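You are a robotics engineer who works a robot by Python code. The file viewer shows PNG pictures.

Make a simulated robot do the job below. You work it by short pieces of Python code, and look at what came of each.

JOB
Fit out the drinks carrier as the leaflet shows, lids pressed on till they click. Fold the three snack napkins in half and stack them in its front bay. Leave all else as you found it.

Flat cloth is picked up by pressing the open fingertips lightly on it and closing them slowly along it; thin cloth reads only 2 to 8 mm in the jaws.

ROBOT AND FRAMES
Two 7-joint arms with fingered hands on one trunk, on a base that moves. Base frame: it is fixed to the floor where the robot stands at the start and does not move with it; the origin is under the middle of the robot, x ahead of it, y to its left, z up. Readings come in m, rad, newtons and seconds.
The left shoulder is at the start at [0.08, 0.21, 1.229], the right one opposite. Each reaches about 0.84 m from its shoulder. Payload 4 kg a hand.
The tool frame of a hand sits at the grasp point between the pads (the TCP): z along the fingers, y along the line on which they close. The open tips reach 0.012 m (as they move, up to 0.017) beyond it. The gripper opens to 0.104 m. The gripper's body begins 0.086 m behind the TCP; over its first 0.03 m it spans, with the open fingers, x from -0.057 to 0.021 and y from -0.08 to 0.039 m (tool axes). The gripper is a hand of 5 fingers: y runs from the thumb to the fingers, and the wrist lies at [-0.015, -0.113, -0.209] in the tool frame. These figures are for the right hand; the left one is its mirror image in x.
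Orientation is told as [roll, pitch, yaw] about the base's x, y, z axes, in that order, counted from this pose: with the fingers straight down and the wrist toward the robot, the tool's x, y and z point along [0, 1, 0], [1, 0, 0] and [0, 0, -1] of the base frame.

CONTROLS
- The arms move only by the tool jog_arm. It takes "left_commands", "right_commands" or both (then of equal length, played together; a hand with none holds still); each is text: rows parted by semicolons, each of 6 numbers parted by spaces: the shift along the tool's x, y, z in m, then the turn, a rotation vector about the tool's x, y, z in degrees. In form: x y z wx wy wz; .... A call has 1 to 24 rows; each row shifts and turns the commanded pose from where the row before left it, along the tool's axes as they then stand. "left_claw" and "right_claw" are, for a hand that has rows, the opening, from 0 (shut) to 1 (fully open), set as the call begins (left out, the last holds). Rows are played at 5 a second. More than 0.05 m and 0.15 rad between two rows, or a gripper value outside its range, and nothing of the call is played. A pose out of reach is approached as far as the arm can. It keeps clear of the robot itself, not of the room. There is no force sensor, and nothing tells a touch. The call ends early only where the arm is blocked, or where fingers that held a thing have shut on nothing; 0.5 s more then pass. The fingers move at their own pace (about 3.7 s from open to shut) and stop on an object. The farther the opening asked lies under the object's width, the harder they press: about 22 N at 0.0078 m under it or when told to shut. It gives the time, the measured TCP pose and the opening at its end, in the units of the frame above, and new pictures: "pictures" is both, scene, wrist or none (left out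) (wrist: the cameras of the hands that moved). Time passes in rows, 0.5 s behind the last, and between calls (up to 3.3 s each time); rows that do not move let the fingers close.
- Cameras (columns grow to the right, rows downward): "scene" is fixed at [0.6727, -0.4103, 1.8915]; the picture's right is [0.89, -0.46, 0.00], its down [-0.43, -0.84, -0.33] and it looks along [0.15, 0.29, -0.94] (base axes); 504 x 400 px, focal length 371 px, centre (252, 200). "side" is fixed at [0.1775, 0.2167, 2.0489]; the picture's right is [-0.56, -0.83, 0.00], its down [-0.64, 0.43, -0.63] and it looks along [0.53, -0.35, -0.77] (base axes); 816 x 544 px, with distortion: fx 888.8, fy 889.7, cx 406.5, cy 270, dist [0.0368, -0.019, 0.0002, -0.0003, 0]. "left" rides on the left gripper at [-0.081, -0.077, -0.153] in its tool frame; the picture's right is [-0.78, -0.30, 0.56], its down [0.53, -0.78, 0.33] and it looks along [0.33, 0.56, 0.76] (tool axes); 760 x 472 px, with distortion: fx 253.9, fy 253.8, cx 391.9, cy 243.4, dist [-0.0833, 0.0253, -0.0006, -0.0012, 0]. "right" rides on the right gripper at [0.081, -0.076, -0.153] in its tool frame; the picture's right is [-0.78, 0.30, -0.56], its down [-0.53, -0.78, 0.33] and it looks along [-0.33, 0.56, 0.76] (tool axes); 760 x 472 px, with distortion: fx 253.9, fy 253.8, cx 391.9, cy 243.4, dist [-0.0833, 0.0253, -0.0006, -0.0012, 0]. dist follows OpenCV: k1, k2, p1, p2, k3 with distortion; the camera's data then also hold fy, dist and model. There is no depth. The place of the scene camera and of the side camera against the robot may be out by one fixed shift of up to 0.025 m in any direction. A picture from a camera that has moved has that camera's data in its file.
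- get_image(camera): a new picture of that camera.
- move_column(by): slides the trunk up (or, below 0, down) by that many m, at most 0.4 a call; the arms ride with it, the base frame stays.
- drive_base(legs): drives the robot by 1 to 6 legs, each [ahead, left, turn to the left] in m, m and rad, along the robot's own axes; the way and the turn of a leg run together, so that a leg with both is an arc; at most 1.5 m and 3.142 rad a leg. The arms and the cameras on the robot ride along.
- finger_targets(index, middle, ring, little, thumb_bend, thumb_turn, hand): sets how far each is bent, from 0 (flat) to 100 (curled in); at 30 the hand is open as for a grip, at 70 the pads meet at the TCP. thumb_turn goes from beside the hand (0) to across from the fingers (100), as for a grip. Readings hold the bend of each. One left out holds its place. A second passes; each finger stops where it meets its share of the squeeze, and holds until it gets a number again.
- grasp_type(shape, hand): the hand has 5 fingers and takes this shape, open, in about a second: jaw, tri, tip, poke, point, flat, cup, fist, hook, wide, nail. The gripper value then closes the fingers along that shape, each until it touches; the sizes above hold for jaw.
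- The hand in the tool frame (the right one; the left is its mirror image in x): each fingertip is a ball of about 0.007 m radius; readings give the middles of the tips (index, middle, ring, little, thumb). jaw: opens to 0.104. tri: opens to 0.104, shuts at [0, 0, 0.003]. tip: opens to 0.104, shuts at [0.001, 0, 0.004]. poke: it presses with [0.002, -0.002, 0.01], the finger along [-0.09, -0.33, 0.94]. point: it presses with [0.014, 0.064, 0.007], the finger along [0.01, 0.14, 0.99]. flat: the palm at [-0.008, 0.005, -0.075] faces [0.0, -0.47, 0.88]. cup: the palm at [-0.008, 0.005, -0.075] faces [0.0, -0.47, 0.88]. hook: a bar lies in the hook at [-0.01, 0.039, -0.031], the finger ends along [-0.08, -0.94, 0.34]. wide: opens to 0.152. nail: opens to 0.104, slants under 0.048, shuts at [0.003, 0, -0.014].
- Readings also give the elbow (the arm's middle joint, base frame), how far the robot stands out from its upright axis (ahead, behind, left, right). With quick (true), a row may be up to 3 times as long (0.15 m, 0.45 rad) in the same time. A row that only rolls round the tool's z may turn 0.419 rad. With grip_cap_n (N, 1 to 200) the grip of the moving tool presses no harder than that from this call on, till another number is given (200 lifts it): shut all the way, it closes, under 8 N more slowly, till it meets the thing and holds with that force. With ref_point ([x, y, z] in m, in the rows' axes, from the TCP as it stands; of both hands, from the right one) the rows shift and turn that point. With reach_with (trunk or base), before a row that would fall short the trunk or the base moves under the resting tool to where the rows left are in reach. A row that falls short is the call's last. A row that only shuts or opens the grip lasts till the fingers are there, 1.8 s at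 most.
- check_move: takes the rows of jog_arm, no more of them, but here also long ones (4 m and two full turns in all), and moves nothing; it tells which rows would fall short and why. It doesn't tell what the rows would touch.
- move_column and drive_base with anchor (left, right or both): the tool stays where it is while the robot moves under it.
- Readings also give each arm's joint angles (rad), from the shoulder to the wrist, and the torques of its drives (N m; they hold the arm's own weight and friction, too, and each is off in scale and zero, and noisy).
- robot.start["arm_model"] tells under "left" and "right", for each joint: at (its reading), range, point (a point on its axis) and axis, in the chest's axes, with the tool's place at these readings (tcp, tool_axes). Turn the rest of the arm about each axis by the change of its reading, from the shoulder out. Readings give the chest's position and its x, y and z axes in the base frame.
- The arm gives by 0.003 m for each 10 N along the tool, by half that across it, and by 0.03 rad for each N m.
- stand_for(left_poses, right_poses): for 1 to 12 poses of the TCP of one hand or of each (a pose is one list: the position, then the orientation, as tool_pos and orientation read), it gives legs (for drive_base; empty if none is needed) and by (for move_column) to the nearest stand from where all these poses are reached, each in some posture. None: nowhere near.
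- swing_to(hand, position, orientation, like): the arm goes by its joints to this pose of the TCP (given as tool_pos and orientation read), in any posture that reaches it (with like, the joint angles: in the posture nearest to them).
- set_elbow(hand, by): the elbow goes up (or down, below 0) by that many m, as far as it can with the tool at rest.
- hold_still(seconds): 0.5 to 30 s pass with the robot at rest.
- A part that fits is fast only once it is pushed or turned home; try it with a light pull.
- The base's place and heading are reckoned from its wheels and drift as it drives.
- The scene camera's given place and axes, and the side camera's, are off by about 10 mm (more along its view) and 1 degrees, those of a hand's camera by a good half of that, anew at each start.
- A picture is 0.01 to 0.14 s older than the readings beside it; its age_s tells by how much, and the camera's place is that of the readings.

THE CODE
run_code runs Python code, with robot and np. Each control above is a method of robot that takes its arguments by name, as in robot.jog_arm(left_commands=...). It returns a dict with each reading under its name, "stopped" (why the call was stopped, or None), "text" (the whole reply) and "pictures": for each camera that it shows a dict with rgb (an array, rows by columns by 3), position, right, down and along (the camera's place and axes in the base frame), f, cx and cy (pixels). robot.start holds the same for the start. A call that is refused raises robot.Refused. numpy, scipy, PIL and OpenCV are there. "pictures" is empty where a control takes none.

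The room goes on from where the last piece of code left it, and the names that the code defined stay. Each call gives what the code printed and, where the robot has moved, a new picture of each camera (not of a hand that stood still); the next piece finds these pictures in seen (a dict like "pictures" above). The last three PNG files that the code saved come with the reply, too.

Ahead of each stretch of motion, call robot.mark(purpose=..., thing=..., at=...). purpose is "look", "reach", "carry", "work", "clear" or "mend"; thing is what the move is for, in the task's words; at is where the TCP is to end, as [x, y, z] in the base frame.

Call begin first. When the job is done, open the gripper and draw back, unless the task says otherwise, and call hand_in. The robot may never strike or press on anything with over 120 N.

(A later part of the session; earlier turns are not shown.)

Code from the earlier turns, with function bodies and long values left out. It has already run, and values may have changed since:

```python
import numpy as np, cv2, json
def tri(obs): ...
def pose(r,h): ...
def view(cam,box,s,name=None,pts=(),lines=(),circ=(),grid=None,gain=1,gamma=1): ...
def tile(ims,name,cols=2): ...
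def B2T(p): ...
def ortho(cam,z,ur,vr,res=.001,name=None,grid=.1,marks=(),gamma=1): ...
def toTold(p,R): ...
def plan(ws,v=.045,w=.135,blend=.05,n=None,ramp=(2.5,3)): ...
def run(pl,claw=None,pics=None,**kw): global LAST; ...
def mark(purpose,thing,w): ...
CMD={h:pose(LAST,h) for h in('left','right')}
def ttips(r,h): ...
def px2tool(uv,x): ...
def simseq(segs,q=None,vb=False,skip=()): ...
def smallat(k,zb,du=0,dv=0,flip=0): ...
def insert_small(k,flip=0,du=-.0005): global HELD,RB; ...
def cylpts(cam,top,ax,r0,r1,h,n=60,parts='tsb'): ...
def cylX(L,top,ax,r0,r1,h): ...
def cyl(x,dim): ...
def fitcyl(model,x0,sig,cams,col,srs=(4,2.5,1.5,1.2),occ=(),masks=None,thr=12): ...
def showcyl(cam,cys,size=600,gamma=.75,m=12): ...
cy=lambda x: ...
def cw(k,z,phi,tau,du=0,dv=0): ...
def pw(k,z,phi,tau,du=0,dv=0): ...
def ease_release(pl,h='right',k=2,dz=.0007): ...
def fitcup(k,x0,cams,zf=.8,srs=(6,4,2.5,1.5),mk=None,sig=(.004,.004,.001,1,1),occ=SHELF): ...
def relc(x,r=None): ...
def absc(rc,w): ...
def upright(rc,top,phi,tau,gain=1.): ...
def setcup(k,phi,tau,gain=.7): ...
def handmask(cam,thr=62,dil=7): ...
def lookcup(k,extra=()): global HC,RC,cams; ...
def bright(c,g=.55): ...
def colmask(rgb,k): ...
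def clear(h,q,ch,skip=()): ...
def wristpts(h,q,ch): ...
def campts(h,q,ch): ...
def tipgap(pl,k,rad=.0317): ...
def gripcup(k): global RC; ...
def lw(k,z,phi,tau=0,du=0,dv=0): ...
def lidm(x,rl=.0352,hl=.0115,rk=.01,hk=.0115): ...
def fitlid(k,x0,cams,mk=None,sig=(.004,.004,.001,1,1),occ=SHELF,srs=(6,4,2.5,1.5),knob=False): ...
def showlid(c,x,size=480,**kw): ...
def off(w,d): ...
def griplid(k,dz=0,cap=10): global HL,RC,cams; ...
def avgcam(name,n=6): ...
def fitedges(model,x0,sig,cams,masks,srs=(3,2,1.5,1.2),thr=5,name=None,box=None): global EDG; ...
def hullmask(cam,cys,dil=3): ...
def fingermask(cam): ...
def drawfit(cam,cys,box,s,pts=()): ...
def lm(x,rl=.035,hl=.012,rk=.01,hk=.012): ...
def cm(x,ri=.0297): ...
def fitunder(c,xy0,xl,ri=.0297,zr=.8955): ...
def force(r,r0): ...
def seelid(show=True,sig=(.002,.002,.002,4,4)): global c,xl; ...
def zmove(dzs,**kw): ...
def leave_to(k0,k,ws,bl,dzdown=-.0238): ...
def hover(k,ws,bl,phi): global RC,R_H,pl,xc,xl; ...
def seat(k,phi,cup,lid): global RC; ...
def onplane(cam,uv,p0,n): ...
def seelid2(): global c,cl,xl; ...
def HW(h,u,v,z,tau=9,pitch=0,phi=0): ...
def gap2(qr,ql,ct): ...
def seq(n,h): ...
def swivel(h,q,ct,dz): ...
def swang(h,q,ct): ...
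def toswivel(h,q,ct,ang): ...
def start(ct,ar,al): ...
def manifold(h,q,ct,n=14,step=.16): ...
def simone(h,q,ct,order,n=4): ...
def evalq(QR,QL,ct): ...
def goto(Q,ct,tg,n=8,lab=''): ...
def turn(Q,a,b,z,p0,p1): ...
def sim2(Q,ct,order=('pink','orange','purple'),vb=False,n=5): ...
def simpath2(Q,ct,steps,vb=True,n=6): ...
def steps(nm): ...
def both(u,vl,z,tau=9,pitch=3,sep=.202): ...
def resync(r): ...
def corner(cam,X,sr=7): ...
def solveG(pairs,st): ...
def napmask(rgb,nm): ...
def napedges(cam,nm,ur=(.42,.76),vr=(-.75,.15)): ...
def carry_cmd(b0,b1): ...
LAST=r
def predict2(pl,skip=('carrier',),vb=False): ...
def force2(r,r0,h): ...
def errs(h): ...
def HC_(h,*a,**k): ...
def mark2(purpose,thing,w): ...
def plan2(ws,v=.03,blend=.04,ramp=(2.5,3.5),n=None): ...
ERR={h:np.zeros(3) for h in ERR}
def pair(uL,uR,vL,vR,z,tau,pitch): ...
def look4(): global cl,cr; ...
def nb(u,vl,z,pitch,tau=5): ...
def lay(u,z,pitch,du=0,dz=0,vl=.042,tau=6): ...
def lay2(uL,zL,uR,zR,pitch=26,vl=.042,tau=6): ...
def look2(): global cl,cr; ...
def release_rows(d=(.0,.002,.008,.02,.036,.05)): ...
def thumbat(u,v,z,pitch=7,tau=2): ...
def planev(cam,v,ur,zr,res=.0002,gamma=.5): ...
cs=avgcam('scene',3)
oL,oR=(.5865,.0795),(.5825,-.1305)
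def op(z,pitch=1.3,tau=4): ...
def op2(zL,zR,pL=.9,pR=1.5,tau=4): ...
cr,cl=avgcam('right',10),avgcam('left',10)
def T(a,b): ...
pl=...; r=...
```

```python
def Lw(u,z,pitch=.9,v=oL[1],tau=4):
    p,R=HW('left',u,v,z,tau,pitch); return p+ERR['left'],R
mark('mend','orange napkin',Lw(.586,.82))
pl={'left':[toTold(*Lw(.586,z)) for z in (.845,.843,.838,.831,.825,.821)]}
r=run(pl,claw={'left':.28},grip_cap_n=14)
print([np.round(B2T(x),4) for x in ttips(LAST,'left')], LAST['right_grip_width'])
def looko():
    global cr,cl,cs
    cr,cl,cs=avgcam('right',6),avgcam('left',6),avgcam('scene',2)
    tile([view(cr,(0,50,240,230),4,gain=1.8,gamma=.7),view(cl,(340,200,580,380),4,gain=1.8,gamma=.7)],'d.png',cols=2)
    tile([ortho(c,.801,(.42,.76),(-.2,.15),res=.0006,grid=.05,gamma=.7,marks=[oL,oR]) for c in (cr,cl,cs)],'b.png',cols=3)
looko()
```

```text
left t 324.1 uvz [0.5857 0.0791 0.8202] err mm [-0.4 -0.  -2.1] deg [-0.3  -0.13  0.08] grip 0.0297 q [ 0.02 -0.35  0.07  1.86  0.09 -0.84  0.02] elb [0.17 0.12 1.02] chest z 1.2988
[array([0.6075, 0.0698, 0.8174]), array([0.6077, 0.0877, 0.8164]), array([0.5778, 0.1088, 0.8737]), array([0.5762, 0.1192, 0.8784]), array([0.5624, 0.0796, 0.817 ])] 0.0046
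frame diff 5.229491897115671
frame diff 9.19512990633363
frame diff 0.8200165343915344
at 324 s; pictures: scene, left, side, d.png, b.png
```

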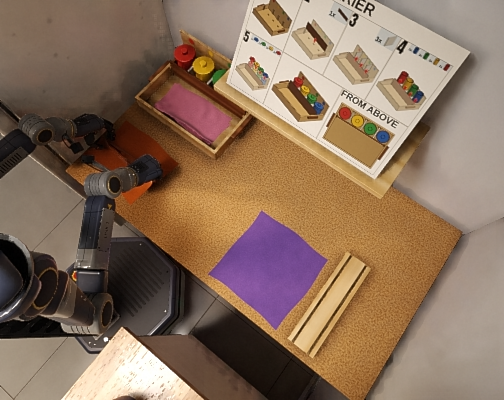

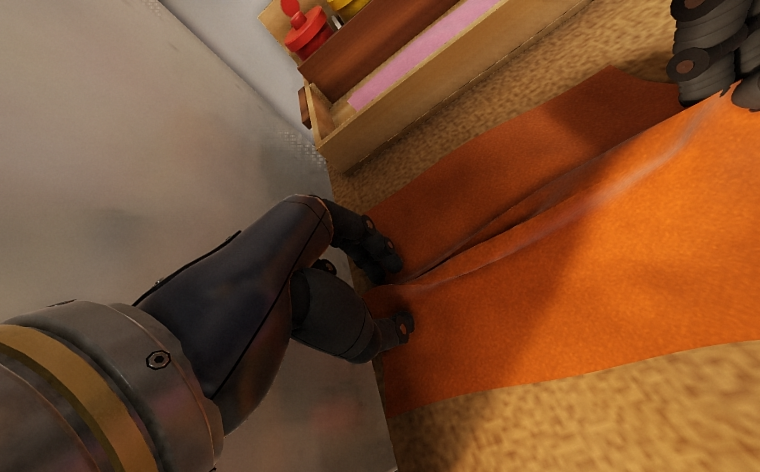

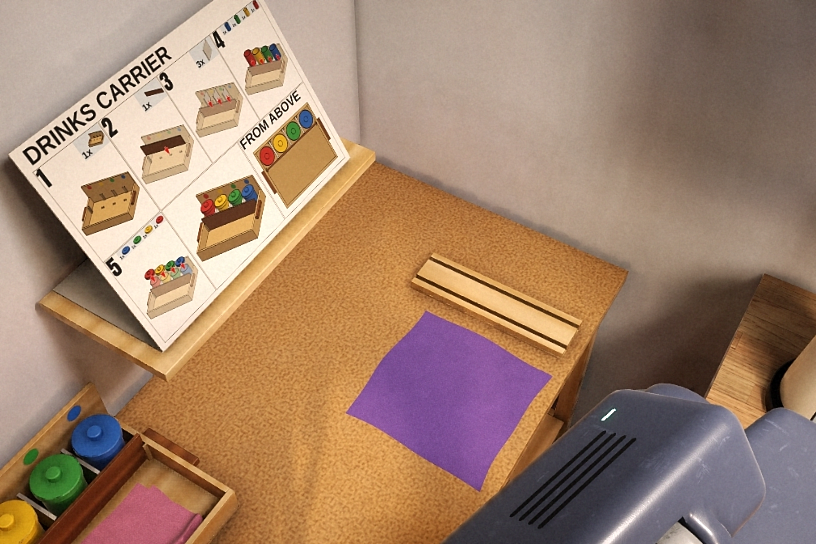

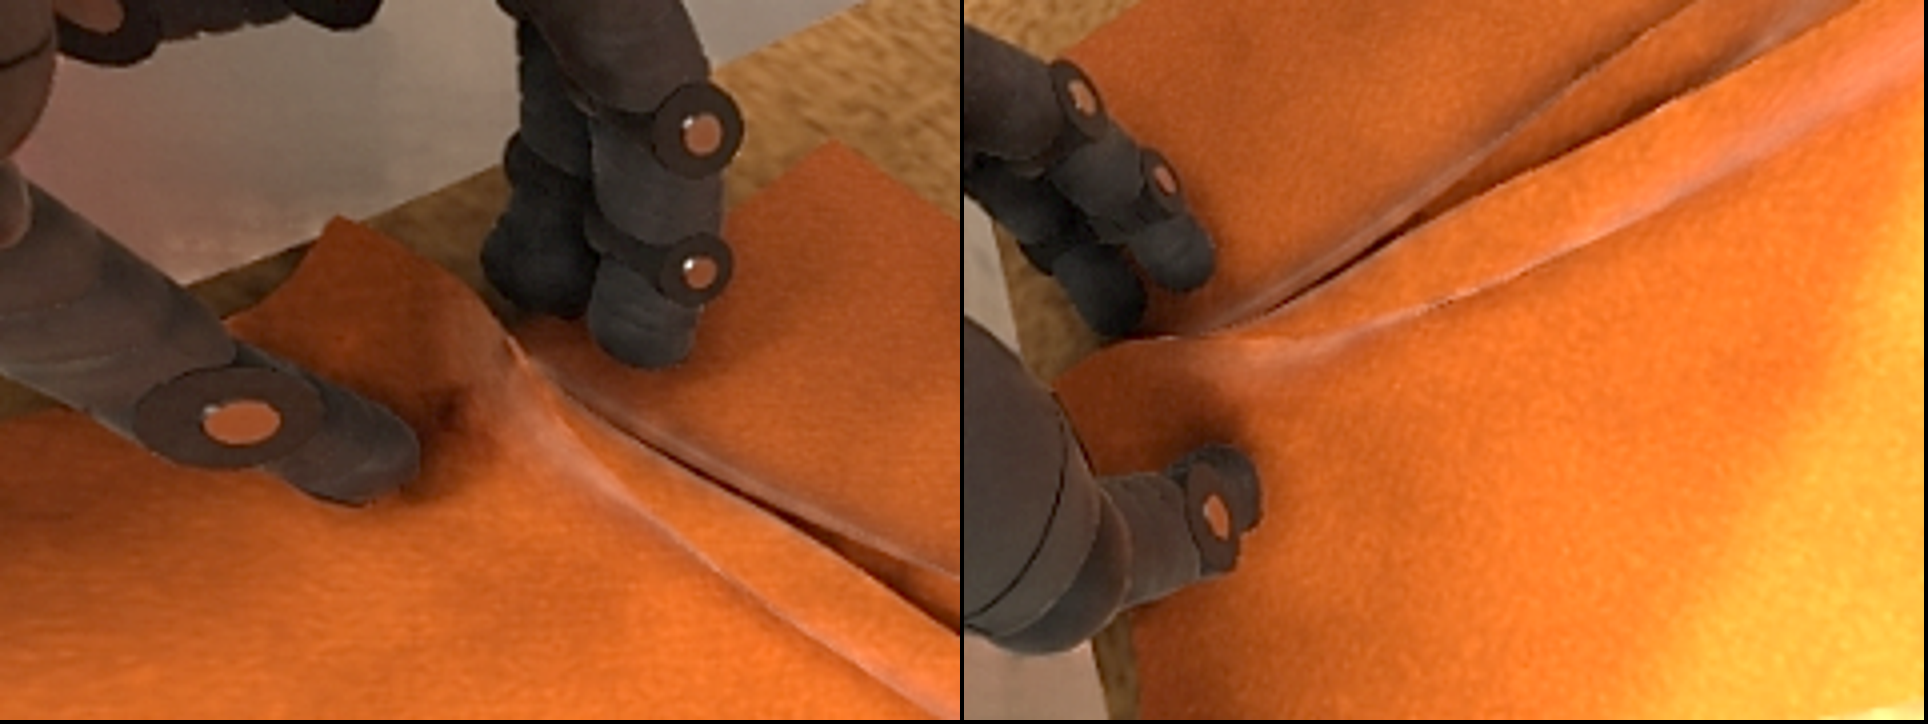

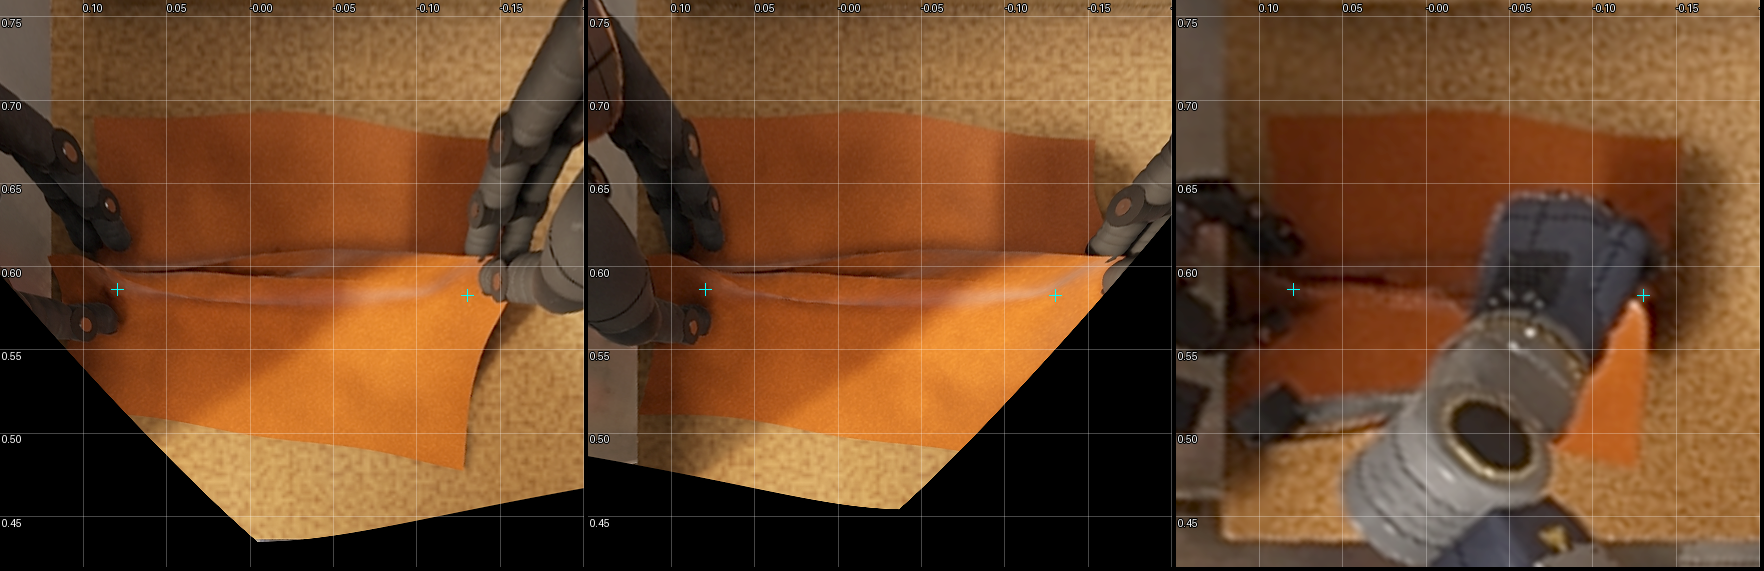

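```python
r0=LAST
r=run({'left':[toTold(*Lw(.586,z)) for z in (.816,.812,.8105)]})
print([np.round(B2T(x),4) for x in ttips(LAST,'left')],force2(r,r0,'left'))
r=run({'left':[toTold(*Lw(u,.8103)) for u in np.linspace(.585,.573,10)]},claw={'left':.85})
print([np.round(B2T(x),4) for x in ttips(LAST,'left')],force2(r,r0,'left'))
looko()
```

```text
left t 324.9 uvz [0.5859 0.079  0.8125] err mm [-0.2 -0.1  0.7] deg [-0.3  -0.19  0.08] grip 0.0301 q [ 0.02 -0.35  0.07  1.84  0.09 -0.82  0.02] elb [0.17 0.12 1.02] chest z 1.2989
[array([0.6077, 0.0697, 0.8097]), array([0.6079, 0.0877, 0.8088]), array([0.5779, 0.1087, 0.866 ]), array([0.5764, 0.1191, 0.8707]), array([0.5626, 0.0795, 0.8093])] [ 2.9 -0.5 -6.6]
left t 327.4 uvz [0.5751 0.0788 0.8126] err mm [ 2.1 -0.3  1. ] deg [-0.3  -0.08  0.08] grip 0.0807 q [ 0.02 -0.39  0.07  1.86  0.09 -0.8   0.02] elb [0.16 0.12 1.03] chest z 1.2988
[array([0.6202, 0.0702, 0.8088]), array([0.6133, 0.0874, 0.8083]), array([0.5682, 0.1074, 0.8681]), array([0.5661, 0.1194, 0.8745]), array([0.5272, 0.0795, 0.8077])] [-2.3 -0.6 -4.6]
frame diff 6.430281742491823
frame diff 1.4786007656853999
frame diff 0.8183085317460318
at 327 s; pictures: scene, left, side, d.png, b.png
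```

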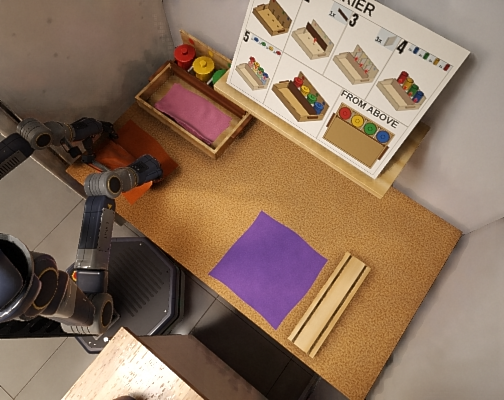

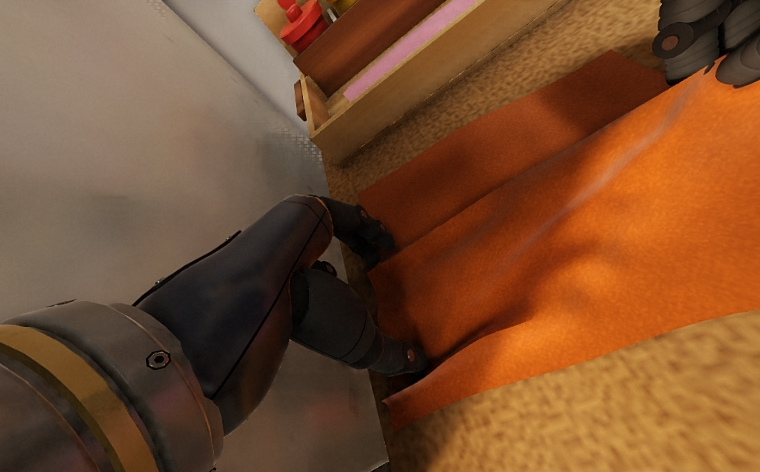

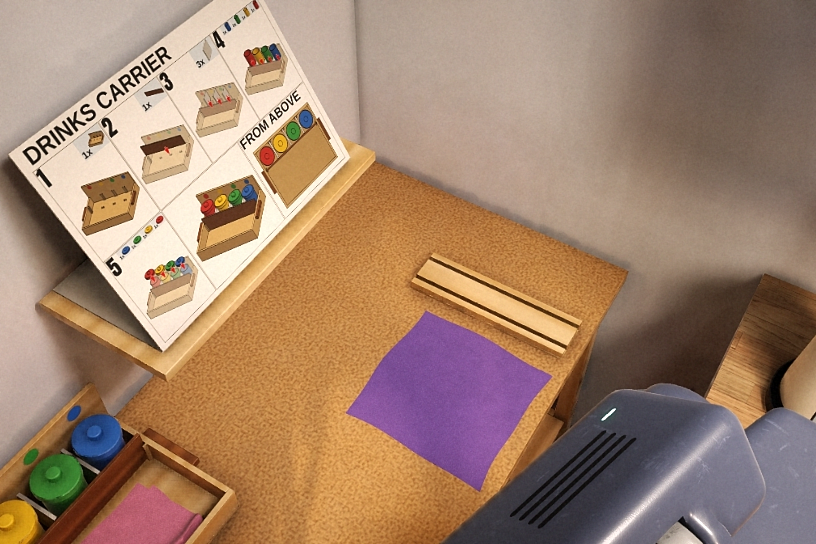

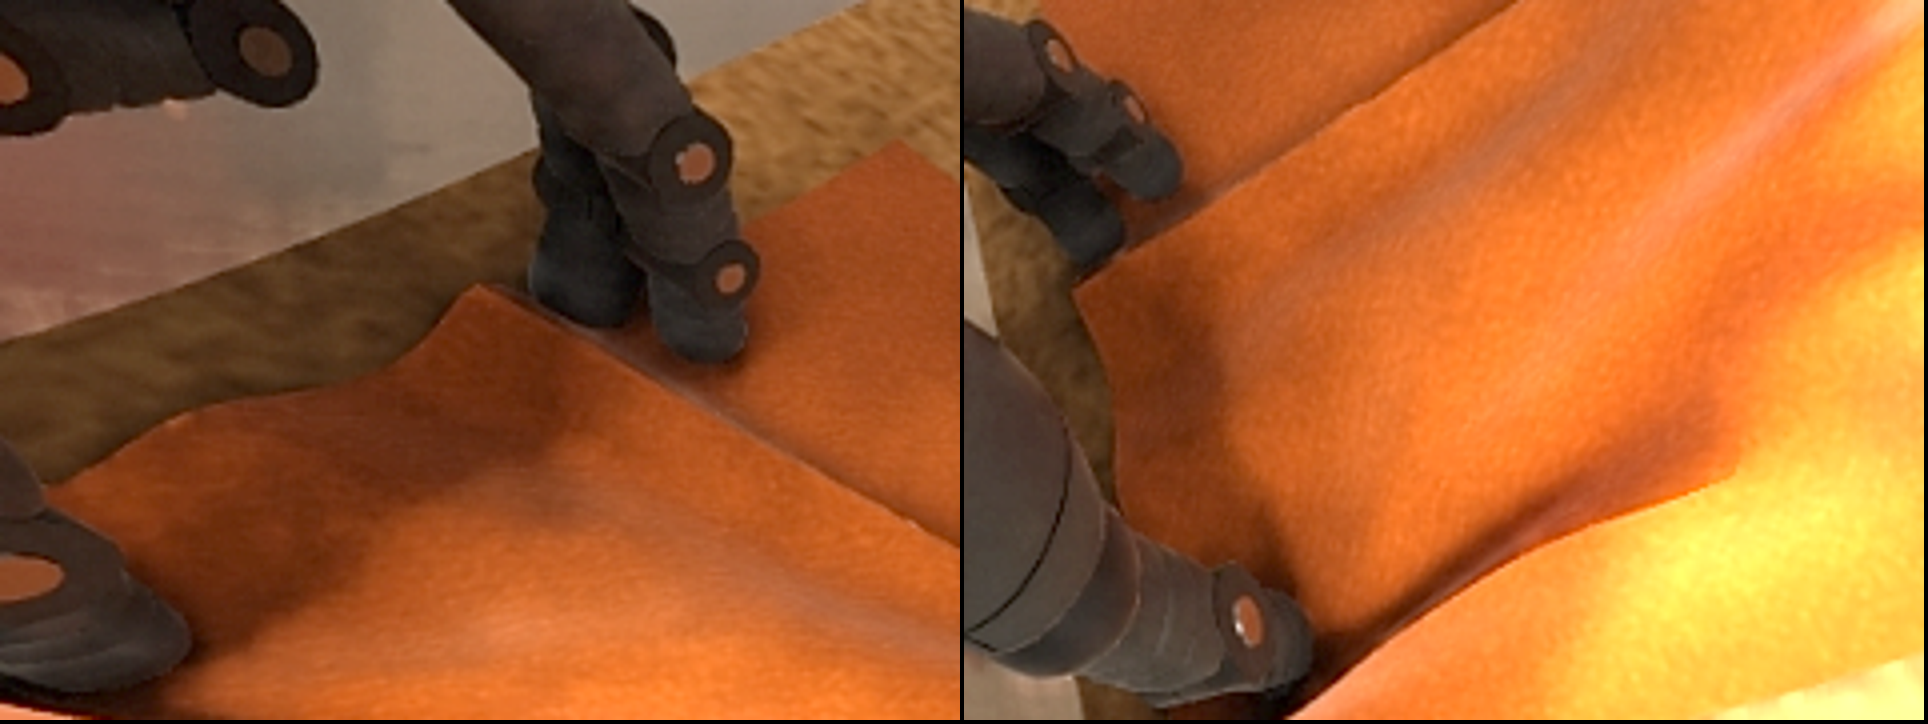

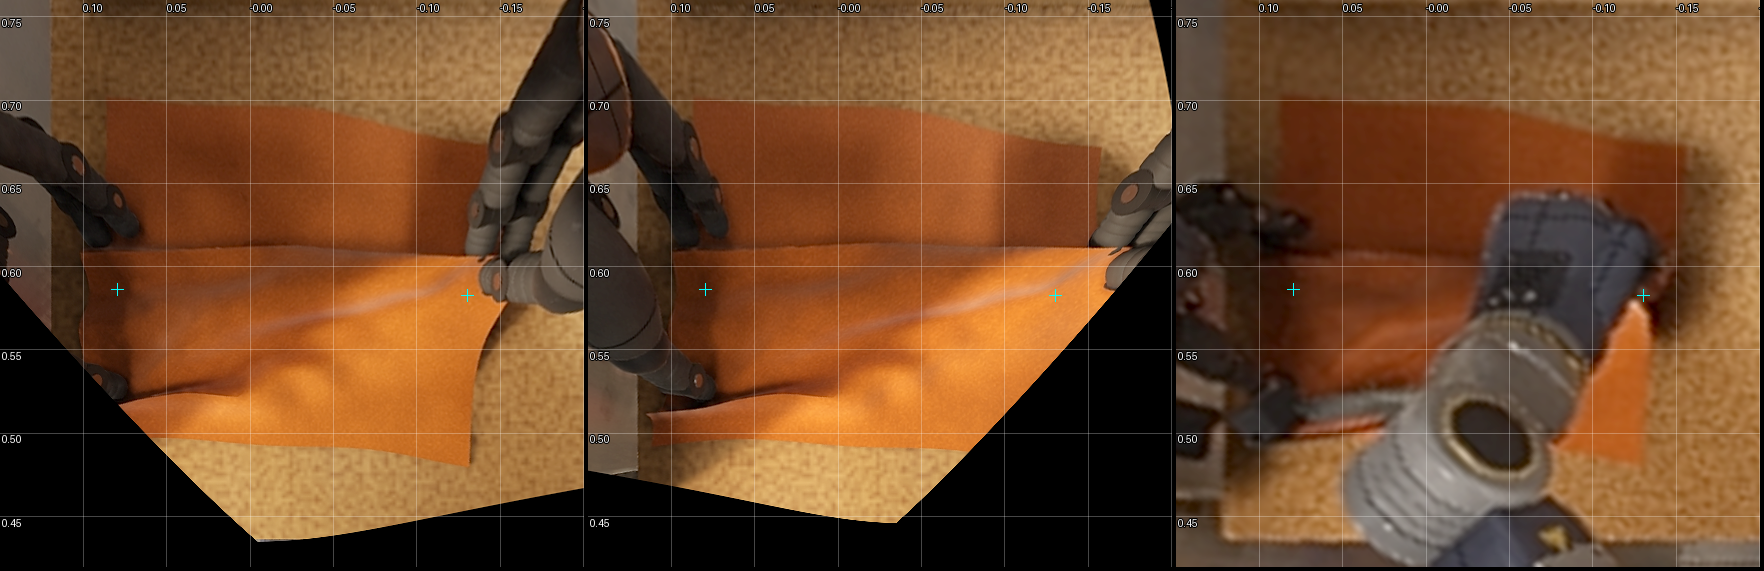

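```python
x=tri([(cr,(119.8,121.2)),(cl,(367.3,272.5))]); print(np.round(B2T(x[0]),4),x[1])
x=tri([(cr,(228.5,180.2)),(cl,(440,225))]); print(np.round(B2T(x[0]),4),x[1])
tile([planev(cr,.096,(.5,.72),(.79,.85),res=.00025,gamma=.45),planev(cl,.096,(.48,.7),(.79,.85),res=.00025,gamma=.45)],'a.png',cols=2)
```

```text
[0.6037 0.0951 0.8089] [-0.   0.1 -0.1 -0.1]
[0.6227 0.0265 0.7842] [ 0.3 -1.1  0.8  0.8]
at 327 s; pictures: a.png
```

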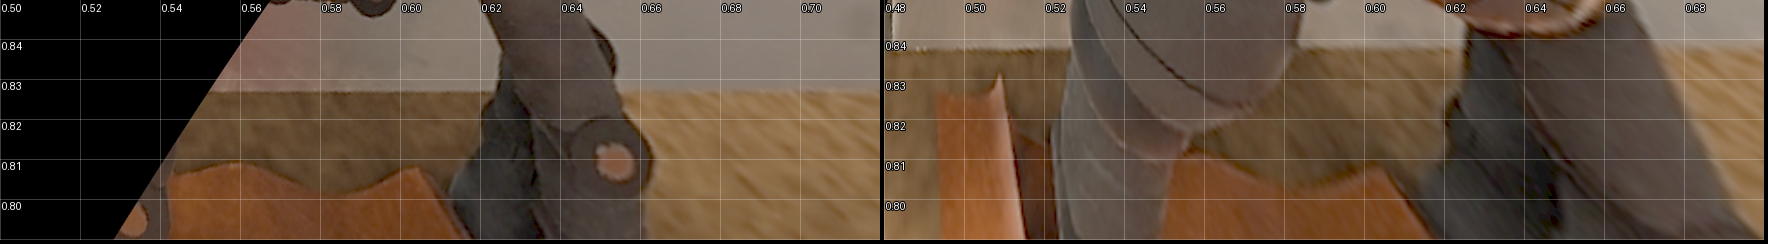

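```python
r=run({'left':[toTold(*Lw(u,z)) for u,z in ((.574,.816),(.575,.823),(.577,.827),(.579,.828),(.5805,.827),(.581,.825),(.581,.822))]},claw={'left':.42})
print([np.round(B2T(x),4) for x in ttips(LAST,'left')]); looko()
tile([planev(cr,.096,(.5,.72),(.79,.85),res=.00025,gamma=.45),planev(cl,.096,(.48,.7),(.79,.85),res=.00025,gamma=.45)],'a.png',cols=2)
```

```text
left t 328.5 uvz [0.5793 0.0789 0.8274] err mm [-1.8 -0.2  4.1] deg [-0.3  -0.08  0.08] grip 0.0469 q [ 0.02 -0.38  0.07  1.9   0.09 -0.86  0.02] elb [0.16 0.12 1.03] chest z 1.2988
STOPPED stopped in row 5 (left hand): the held thing left the tool; the commanded pose is now the measured one
[array([0.6096, 0.0691, 0.8244]), array([0.6082, 0.0874, 0.8234]), array([0.5714, 0.1077, 0.8802]), array([0.5695, 0.1188, 0.8862]), array([0.5467, 0.0786, 0.8234])]
frame diff 5.485018027059174
frame diff 4.457143919119834
frame diff 0.8223892195767196
at 328 s; pictures: scene, left, side, d.png, b.png, a.png
```

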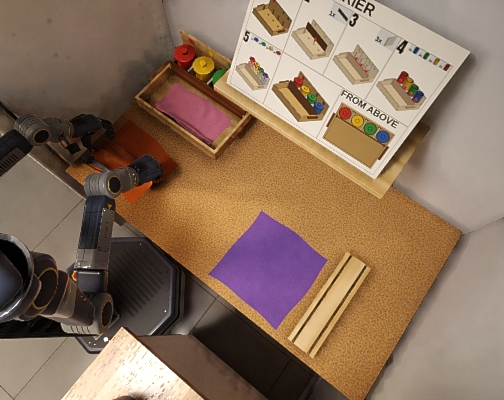

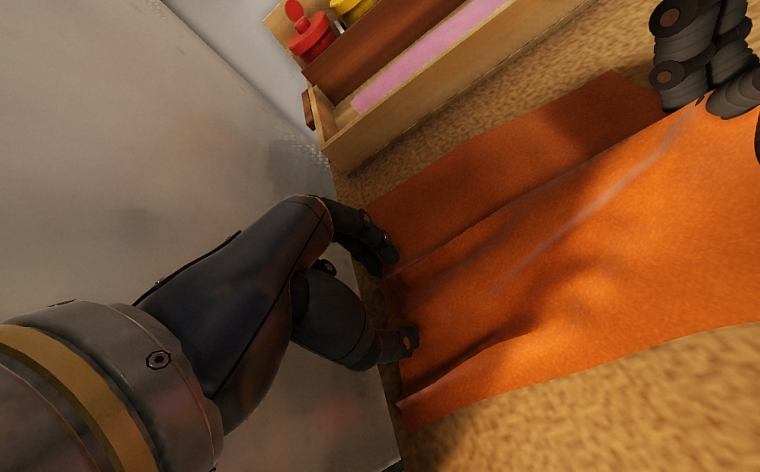

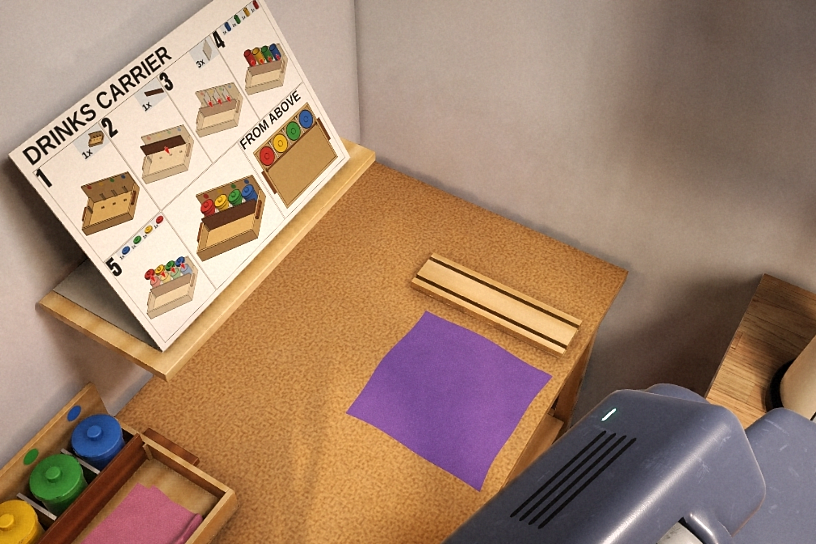

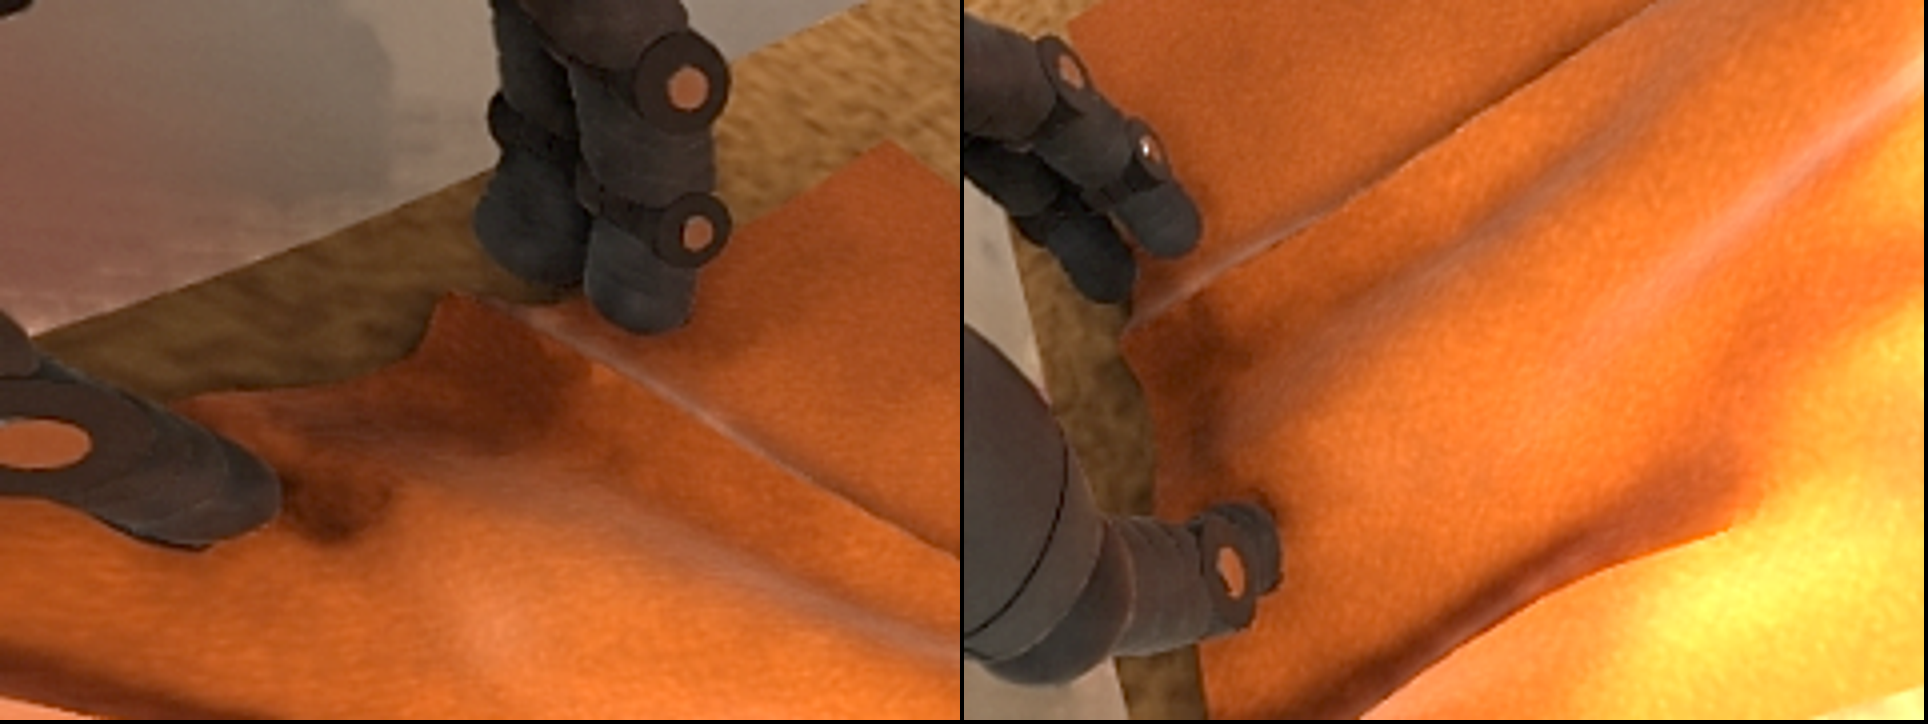

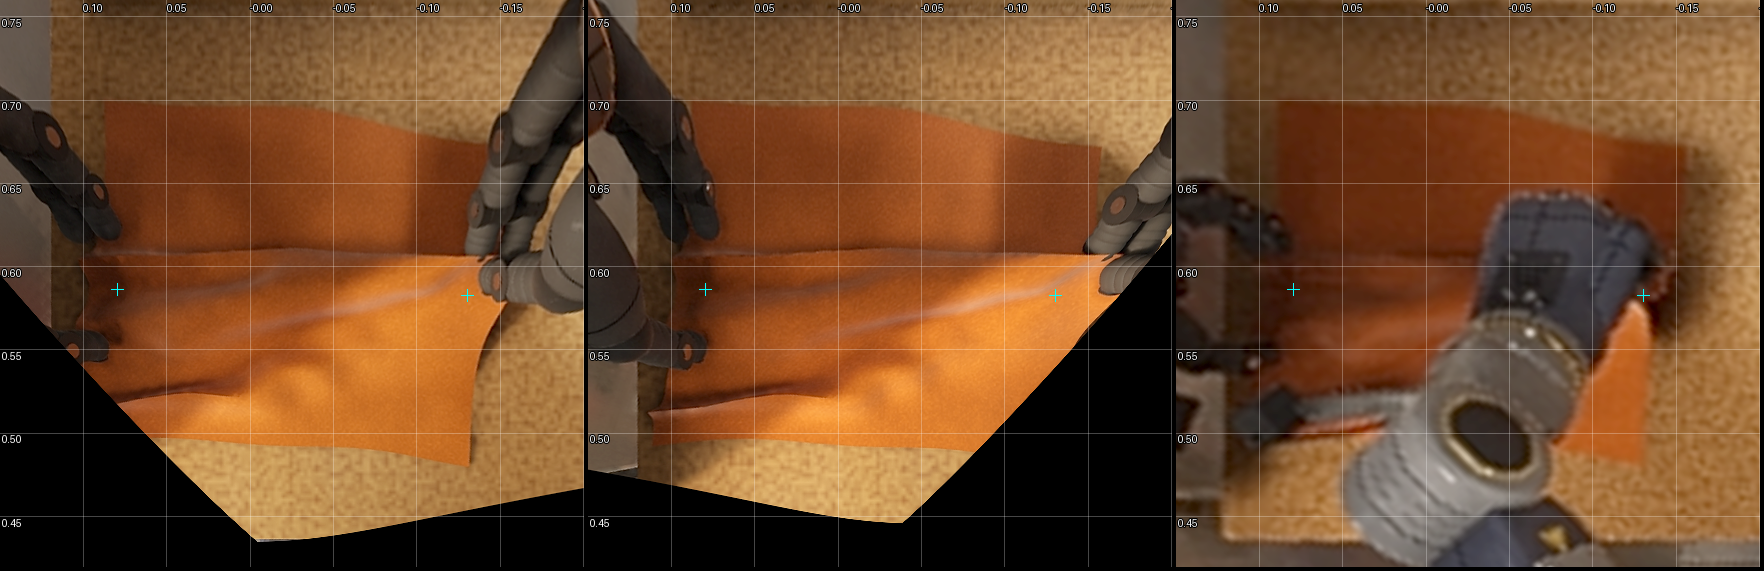

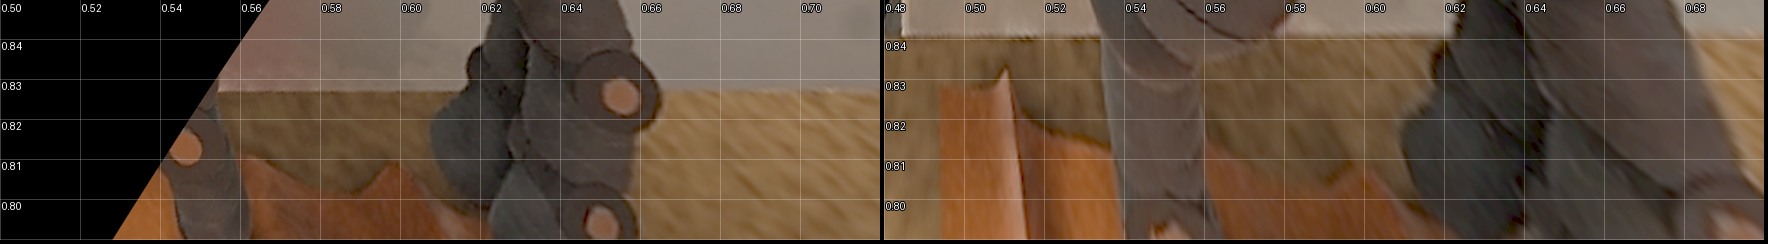

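```python
for h in ('left','right'): CMD[h]=pose(LAST,h)
r0=LAST
r=run({'left':[toTold(*Lw(.5795,z)) for z in (.826,.822,.817,.8125,.8106)]},claw={'left':.32})
print([np.round(B2T(x),4) for x in ttips(LAST,'left')],force2(r,r0,'left'))
if r['stopped']:
    for h in ('left','right'): CMD[h]=pose(LAST,h)
looko()
tile([planev(cr,.096,(.5,.72),(.79,.85),res=.00025,gamma=.45),planev(cl,.096,(.48,.7),(.79,.85),res=.00025,gamma=.45)],'a.png',cols=2)
```

```text
left t 329.8 uvz [0.5797 0.079  0.8131] err mm [ 0.2 -0.1  1.2] deg [-0.3  -0.19  0.08] grip 0.0328 q [ 0.02 -0.38  0.07  1.85  0.09 -0.81  0.02] elb [0.16 0.12 1.03] chest z 1.2988
[array([0.6044, 0.0698, 0.8103]), array([0.6031, 0.0879, 0.8095]), array([0.5718, 0.1078, 0.8659]), array([0.569 , 0.1206, 0.8719]), array([0.5552, 0.0785, 0.8096])] [-3.7  0.6  1.5]
frame diff 3.249536314302706
frame diff 1.3280330062444246
frame diff 0.8228935185185186
at 330 s; pictures: scene, left, side, d.png, b.png, a.png
```

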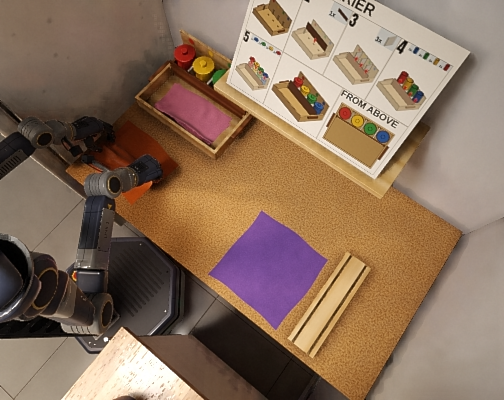

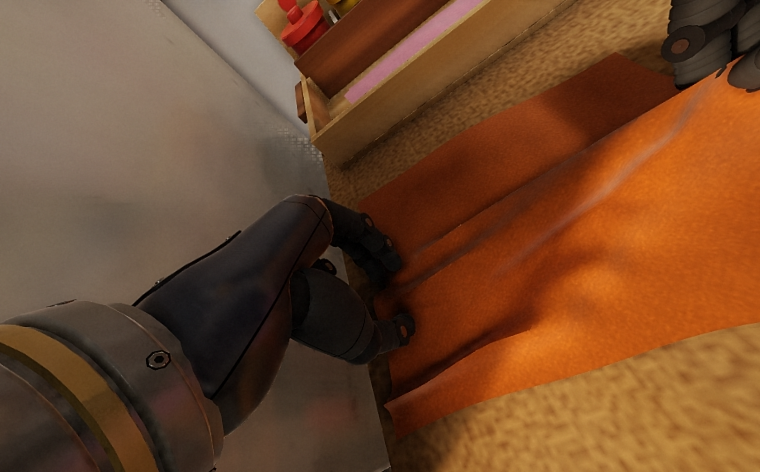

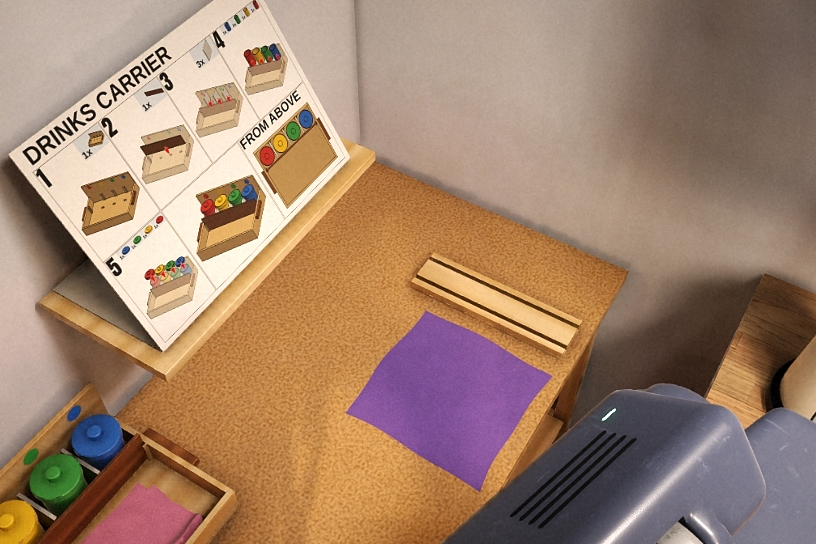

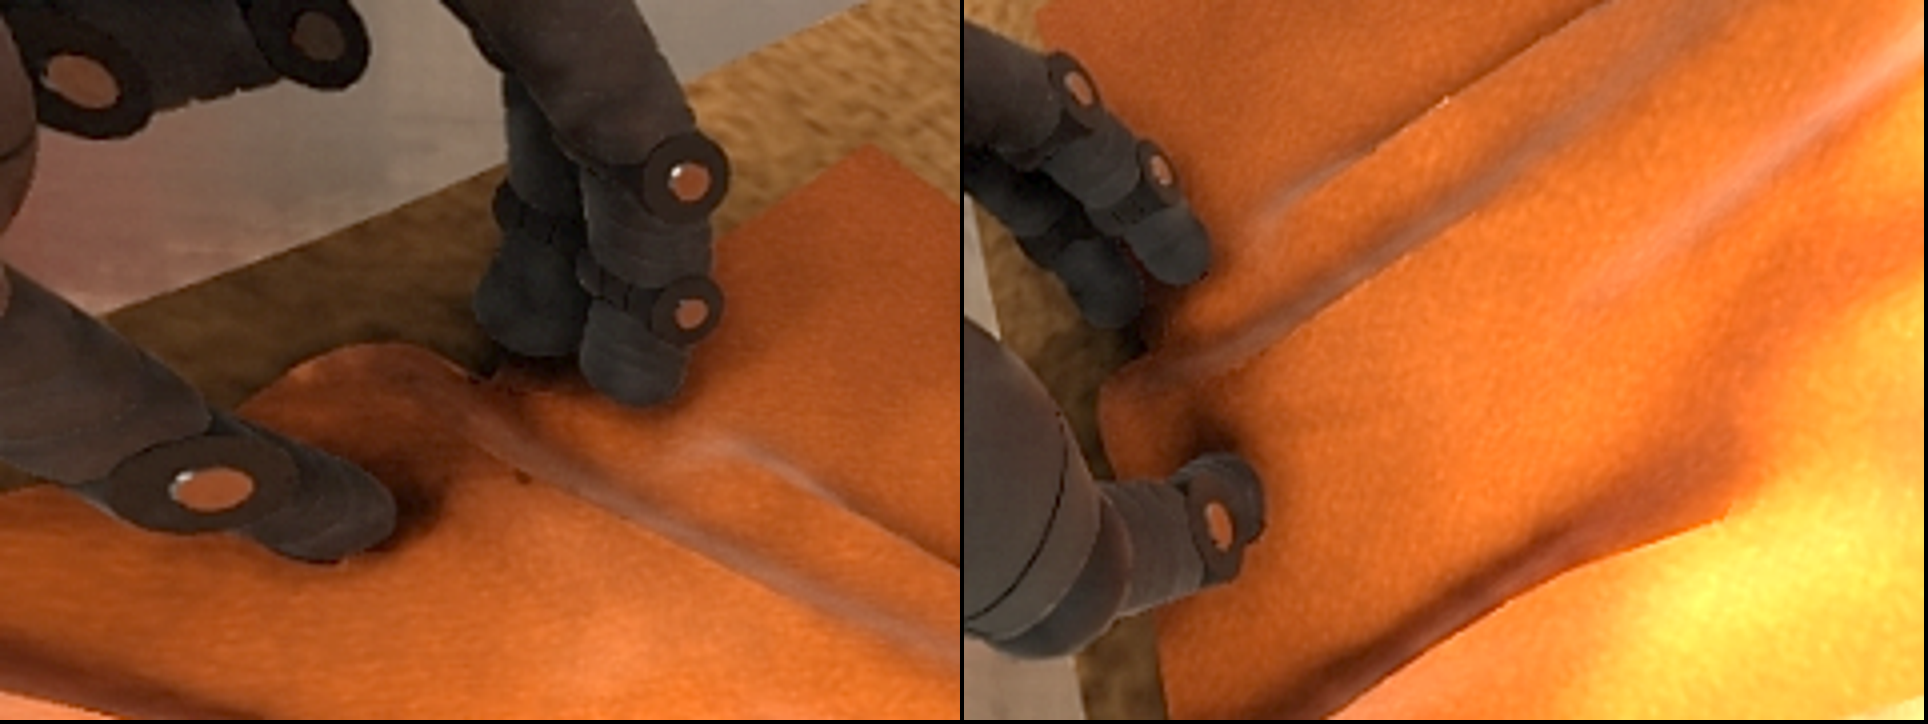

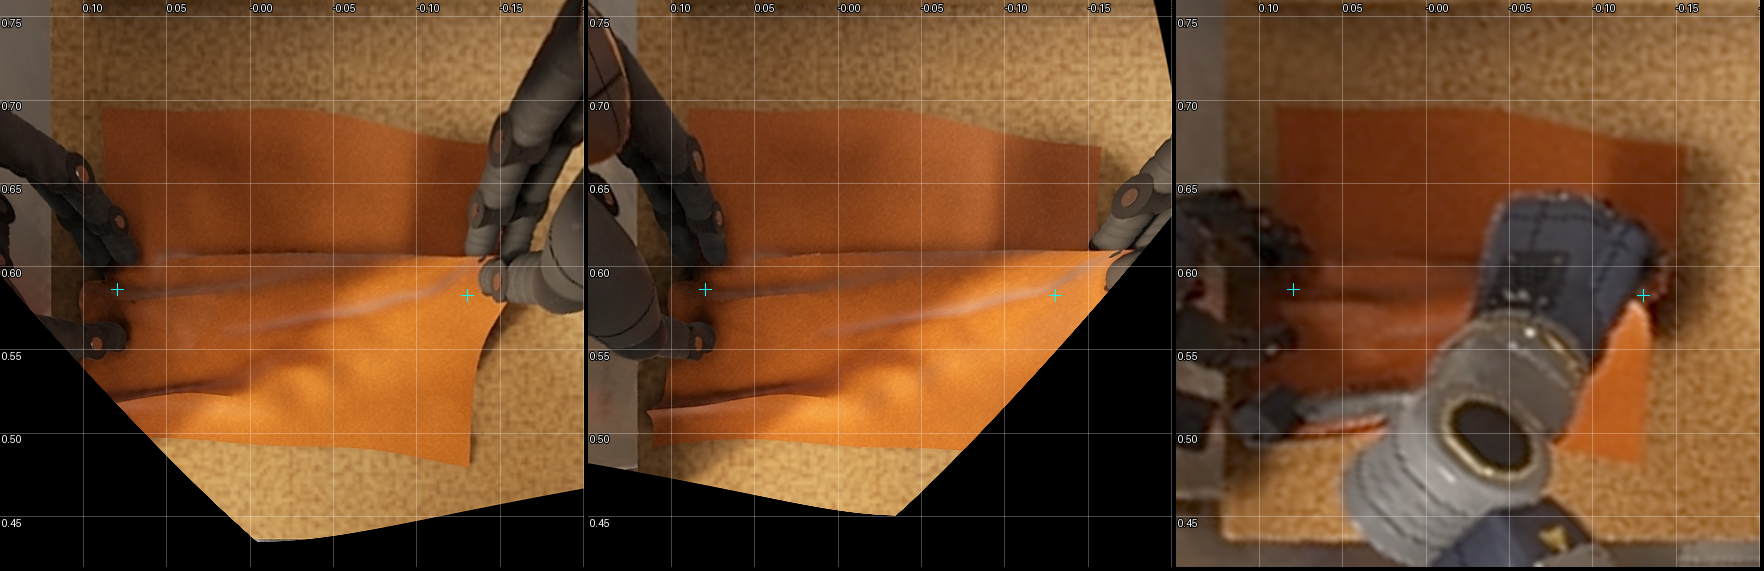

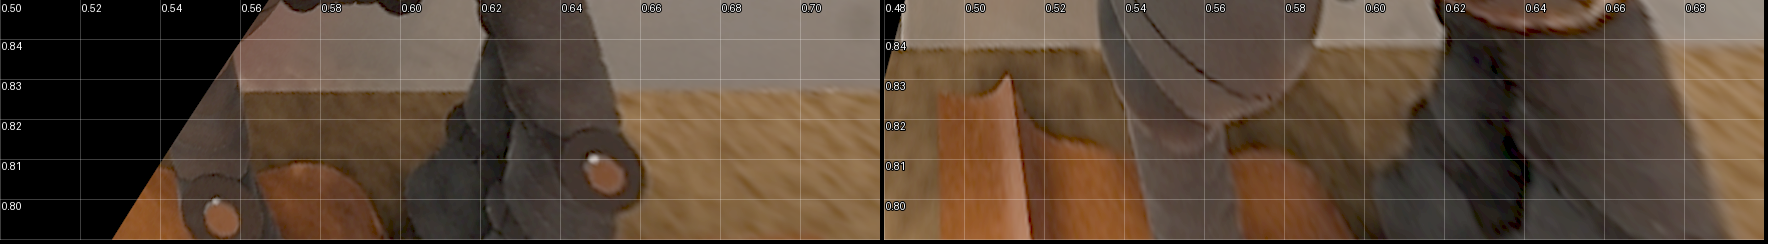

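```python
r=run({'left':[toTold(*Lw(.5785,z)) for z in (.8106,.8106,.8106,.8107,.8108,.811,.811,.811)]},claw={'left':0},grip_cap_n=14)
print([np.round(B2T(x),4) for x in ttips(LAST,'left')],LAST['left_bend'])
if r['stopped']:
    for h in ('left','right'): CMD[h]=pose(LAST,h)
else:
    r=run(plan({'left':[Lw(.584,.845)]},v=.011,ramp=(2.5,1.5)))
    if r['stopped']:
        for h in ('left','right'): CMD[h]=pose(LAST,h)
print(LAST['left_bend'])
looko()
```

```text
left t 331.9 uvz [0.5782 0.079  0.8125] err mm [-0.4 -0.1  0.2] deg [-0.01 -0.19  0.09] grip 0.0022 q [ 0.02 -0.38  0.06  1.85  0.08 -0.81  0.03] elb [0.16 0.12 1.03] chest z 1.2987
[array([0.5783, 0.0697, 0.8101]), array([0.5799, 0.0877, 0.8088]), array([0.5697, 0.1081, 0.8675]), array([0.5692, 0.1192, 0.8734]), array([0.5644, 0.0788, 0.81  ])] [71.0, 72.0, 96.0, 97.0, 64.0, 100.0]
left t 333.3 uvz [0.5842 0.0791 0.8468] err mm [ 0.1 -0.   0.5] deg [-0.01 -0.19  0.09] grip 0.0 q [ 0.02 -0.36  0.07  1.95  0.08 -0.93  0.03] elb [0.17 0.12 1.02] chest z 1.2988
[71.0, 72.0, 100.0, 100.0, 64.0, 100.0]
frame diff 2.6947098944394887
frame diff 1.660141614629795
frame diff 0.8174355158730159
at 333 s; pictures: scene, left, side, d.png, b.png
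```

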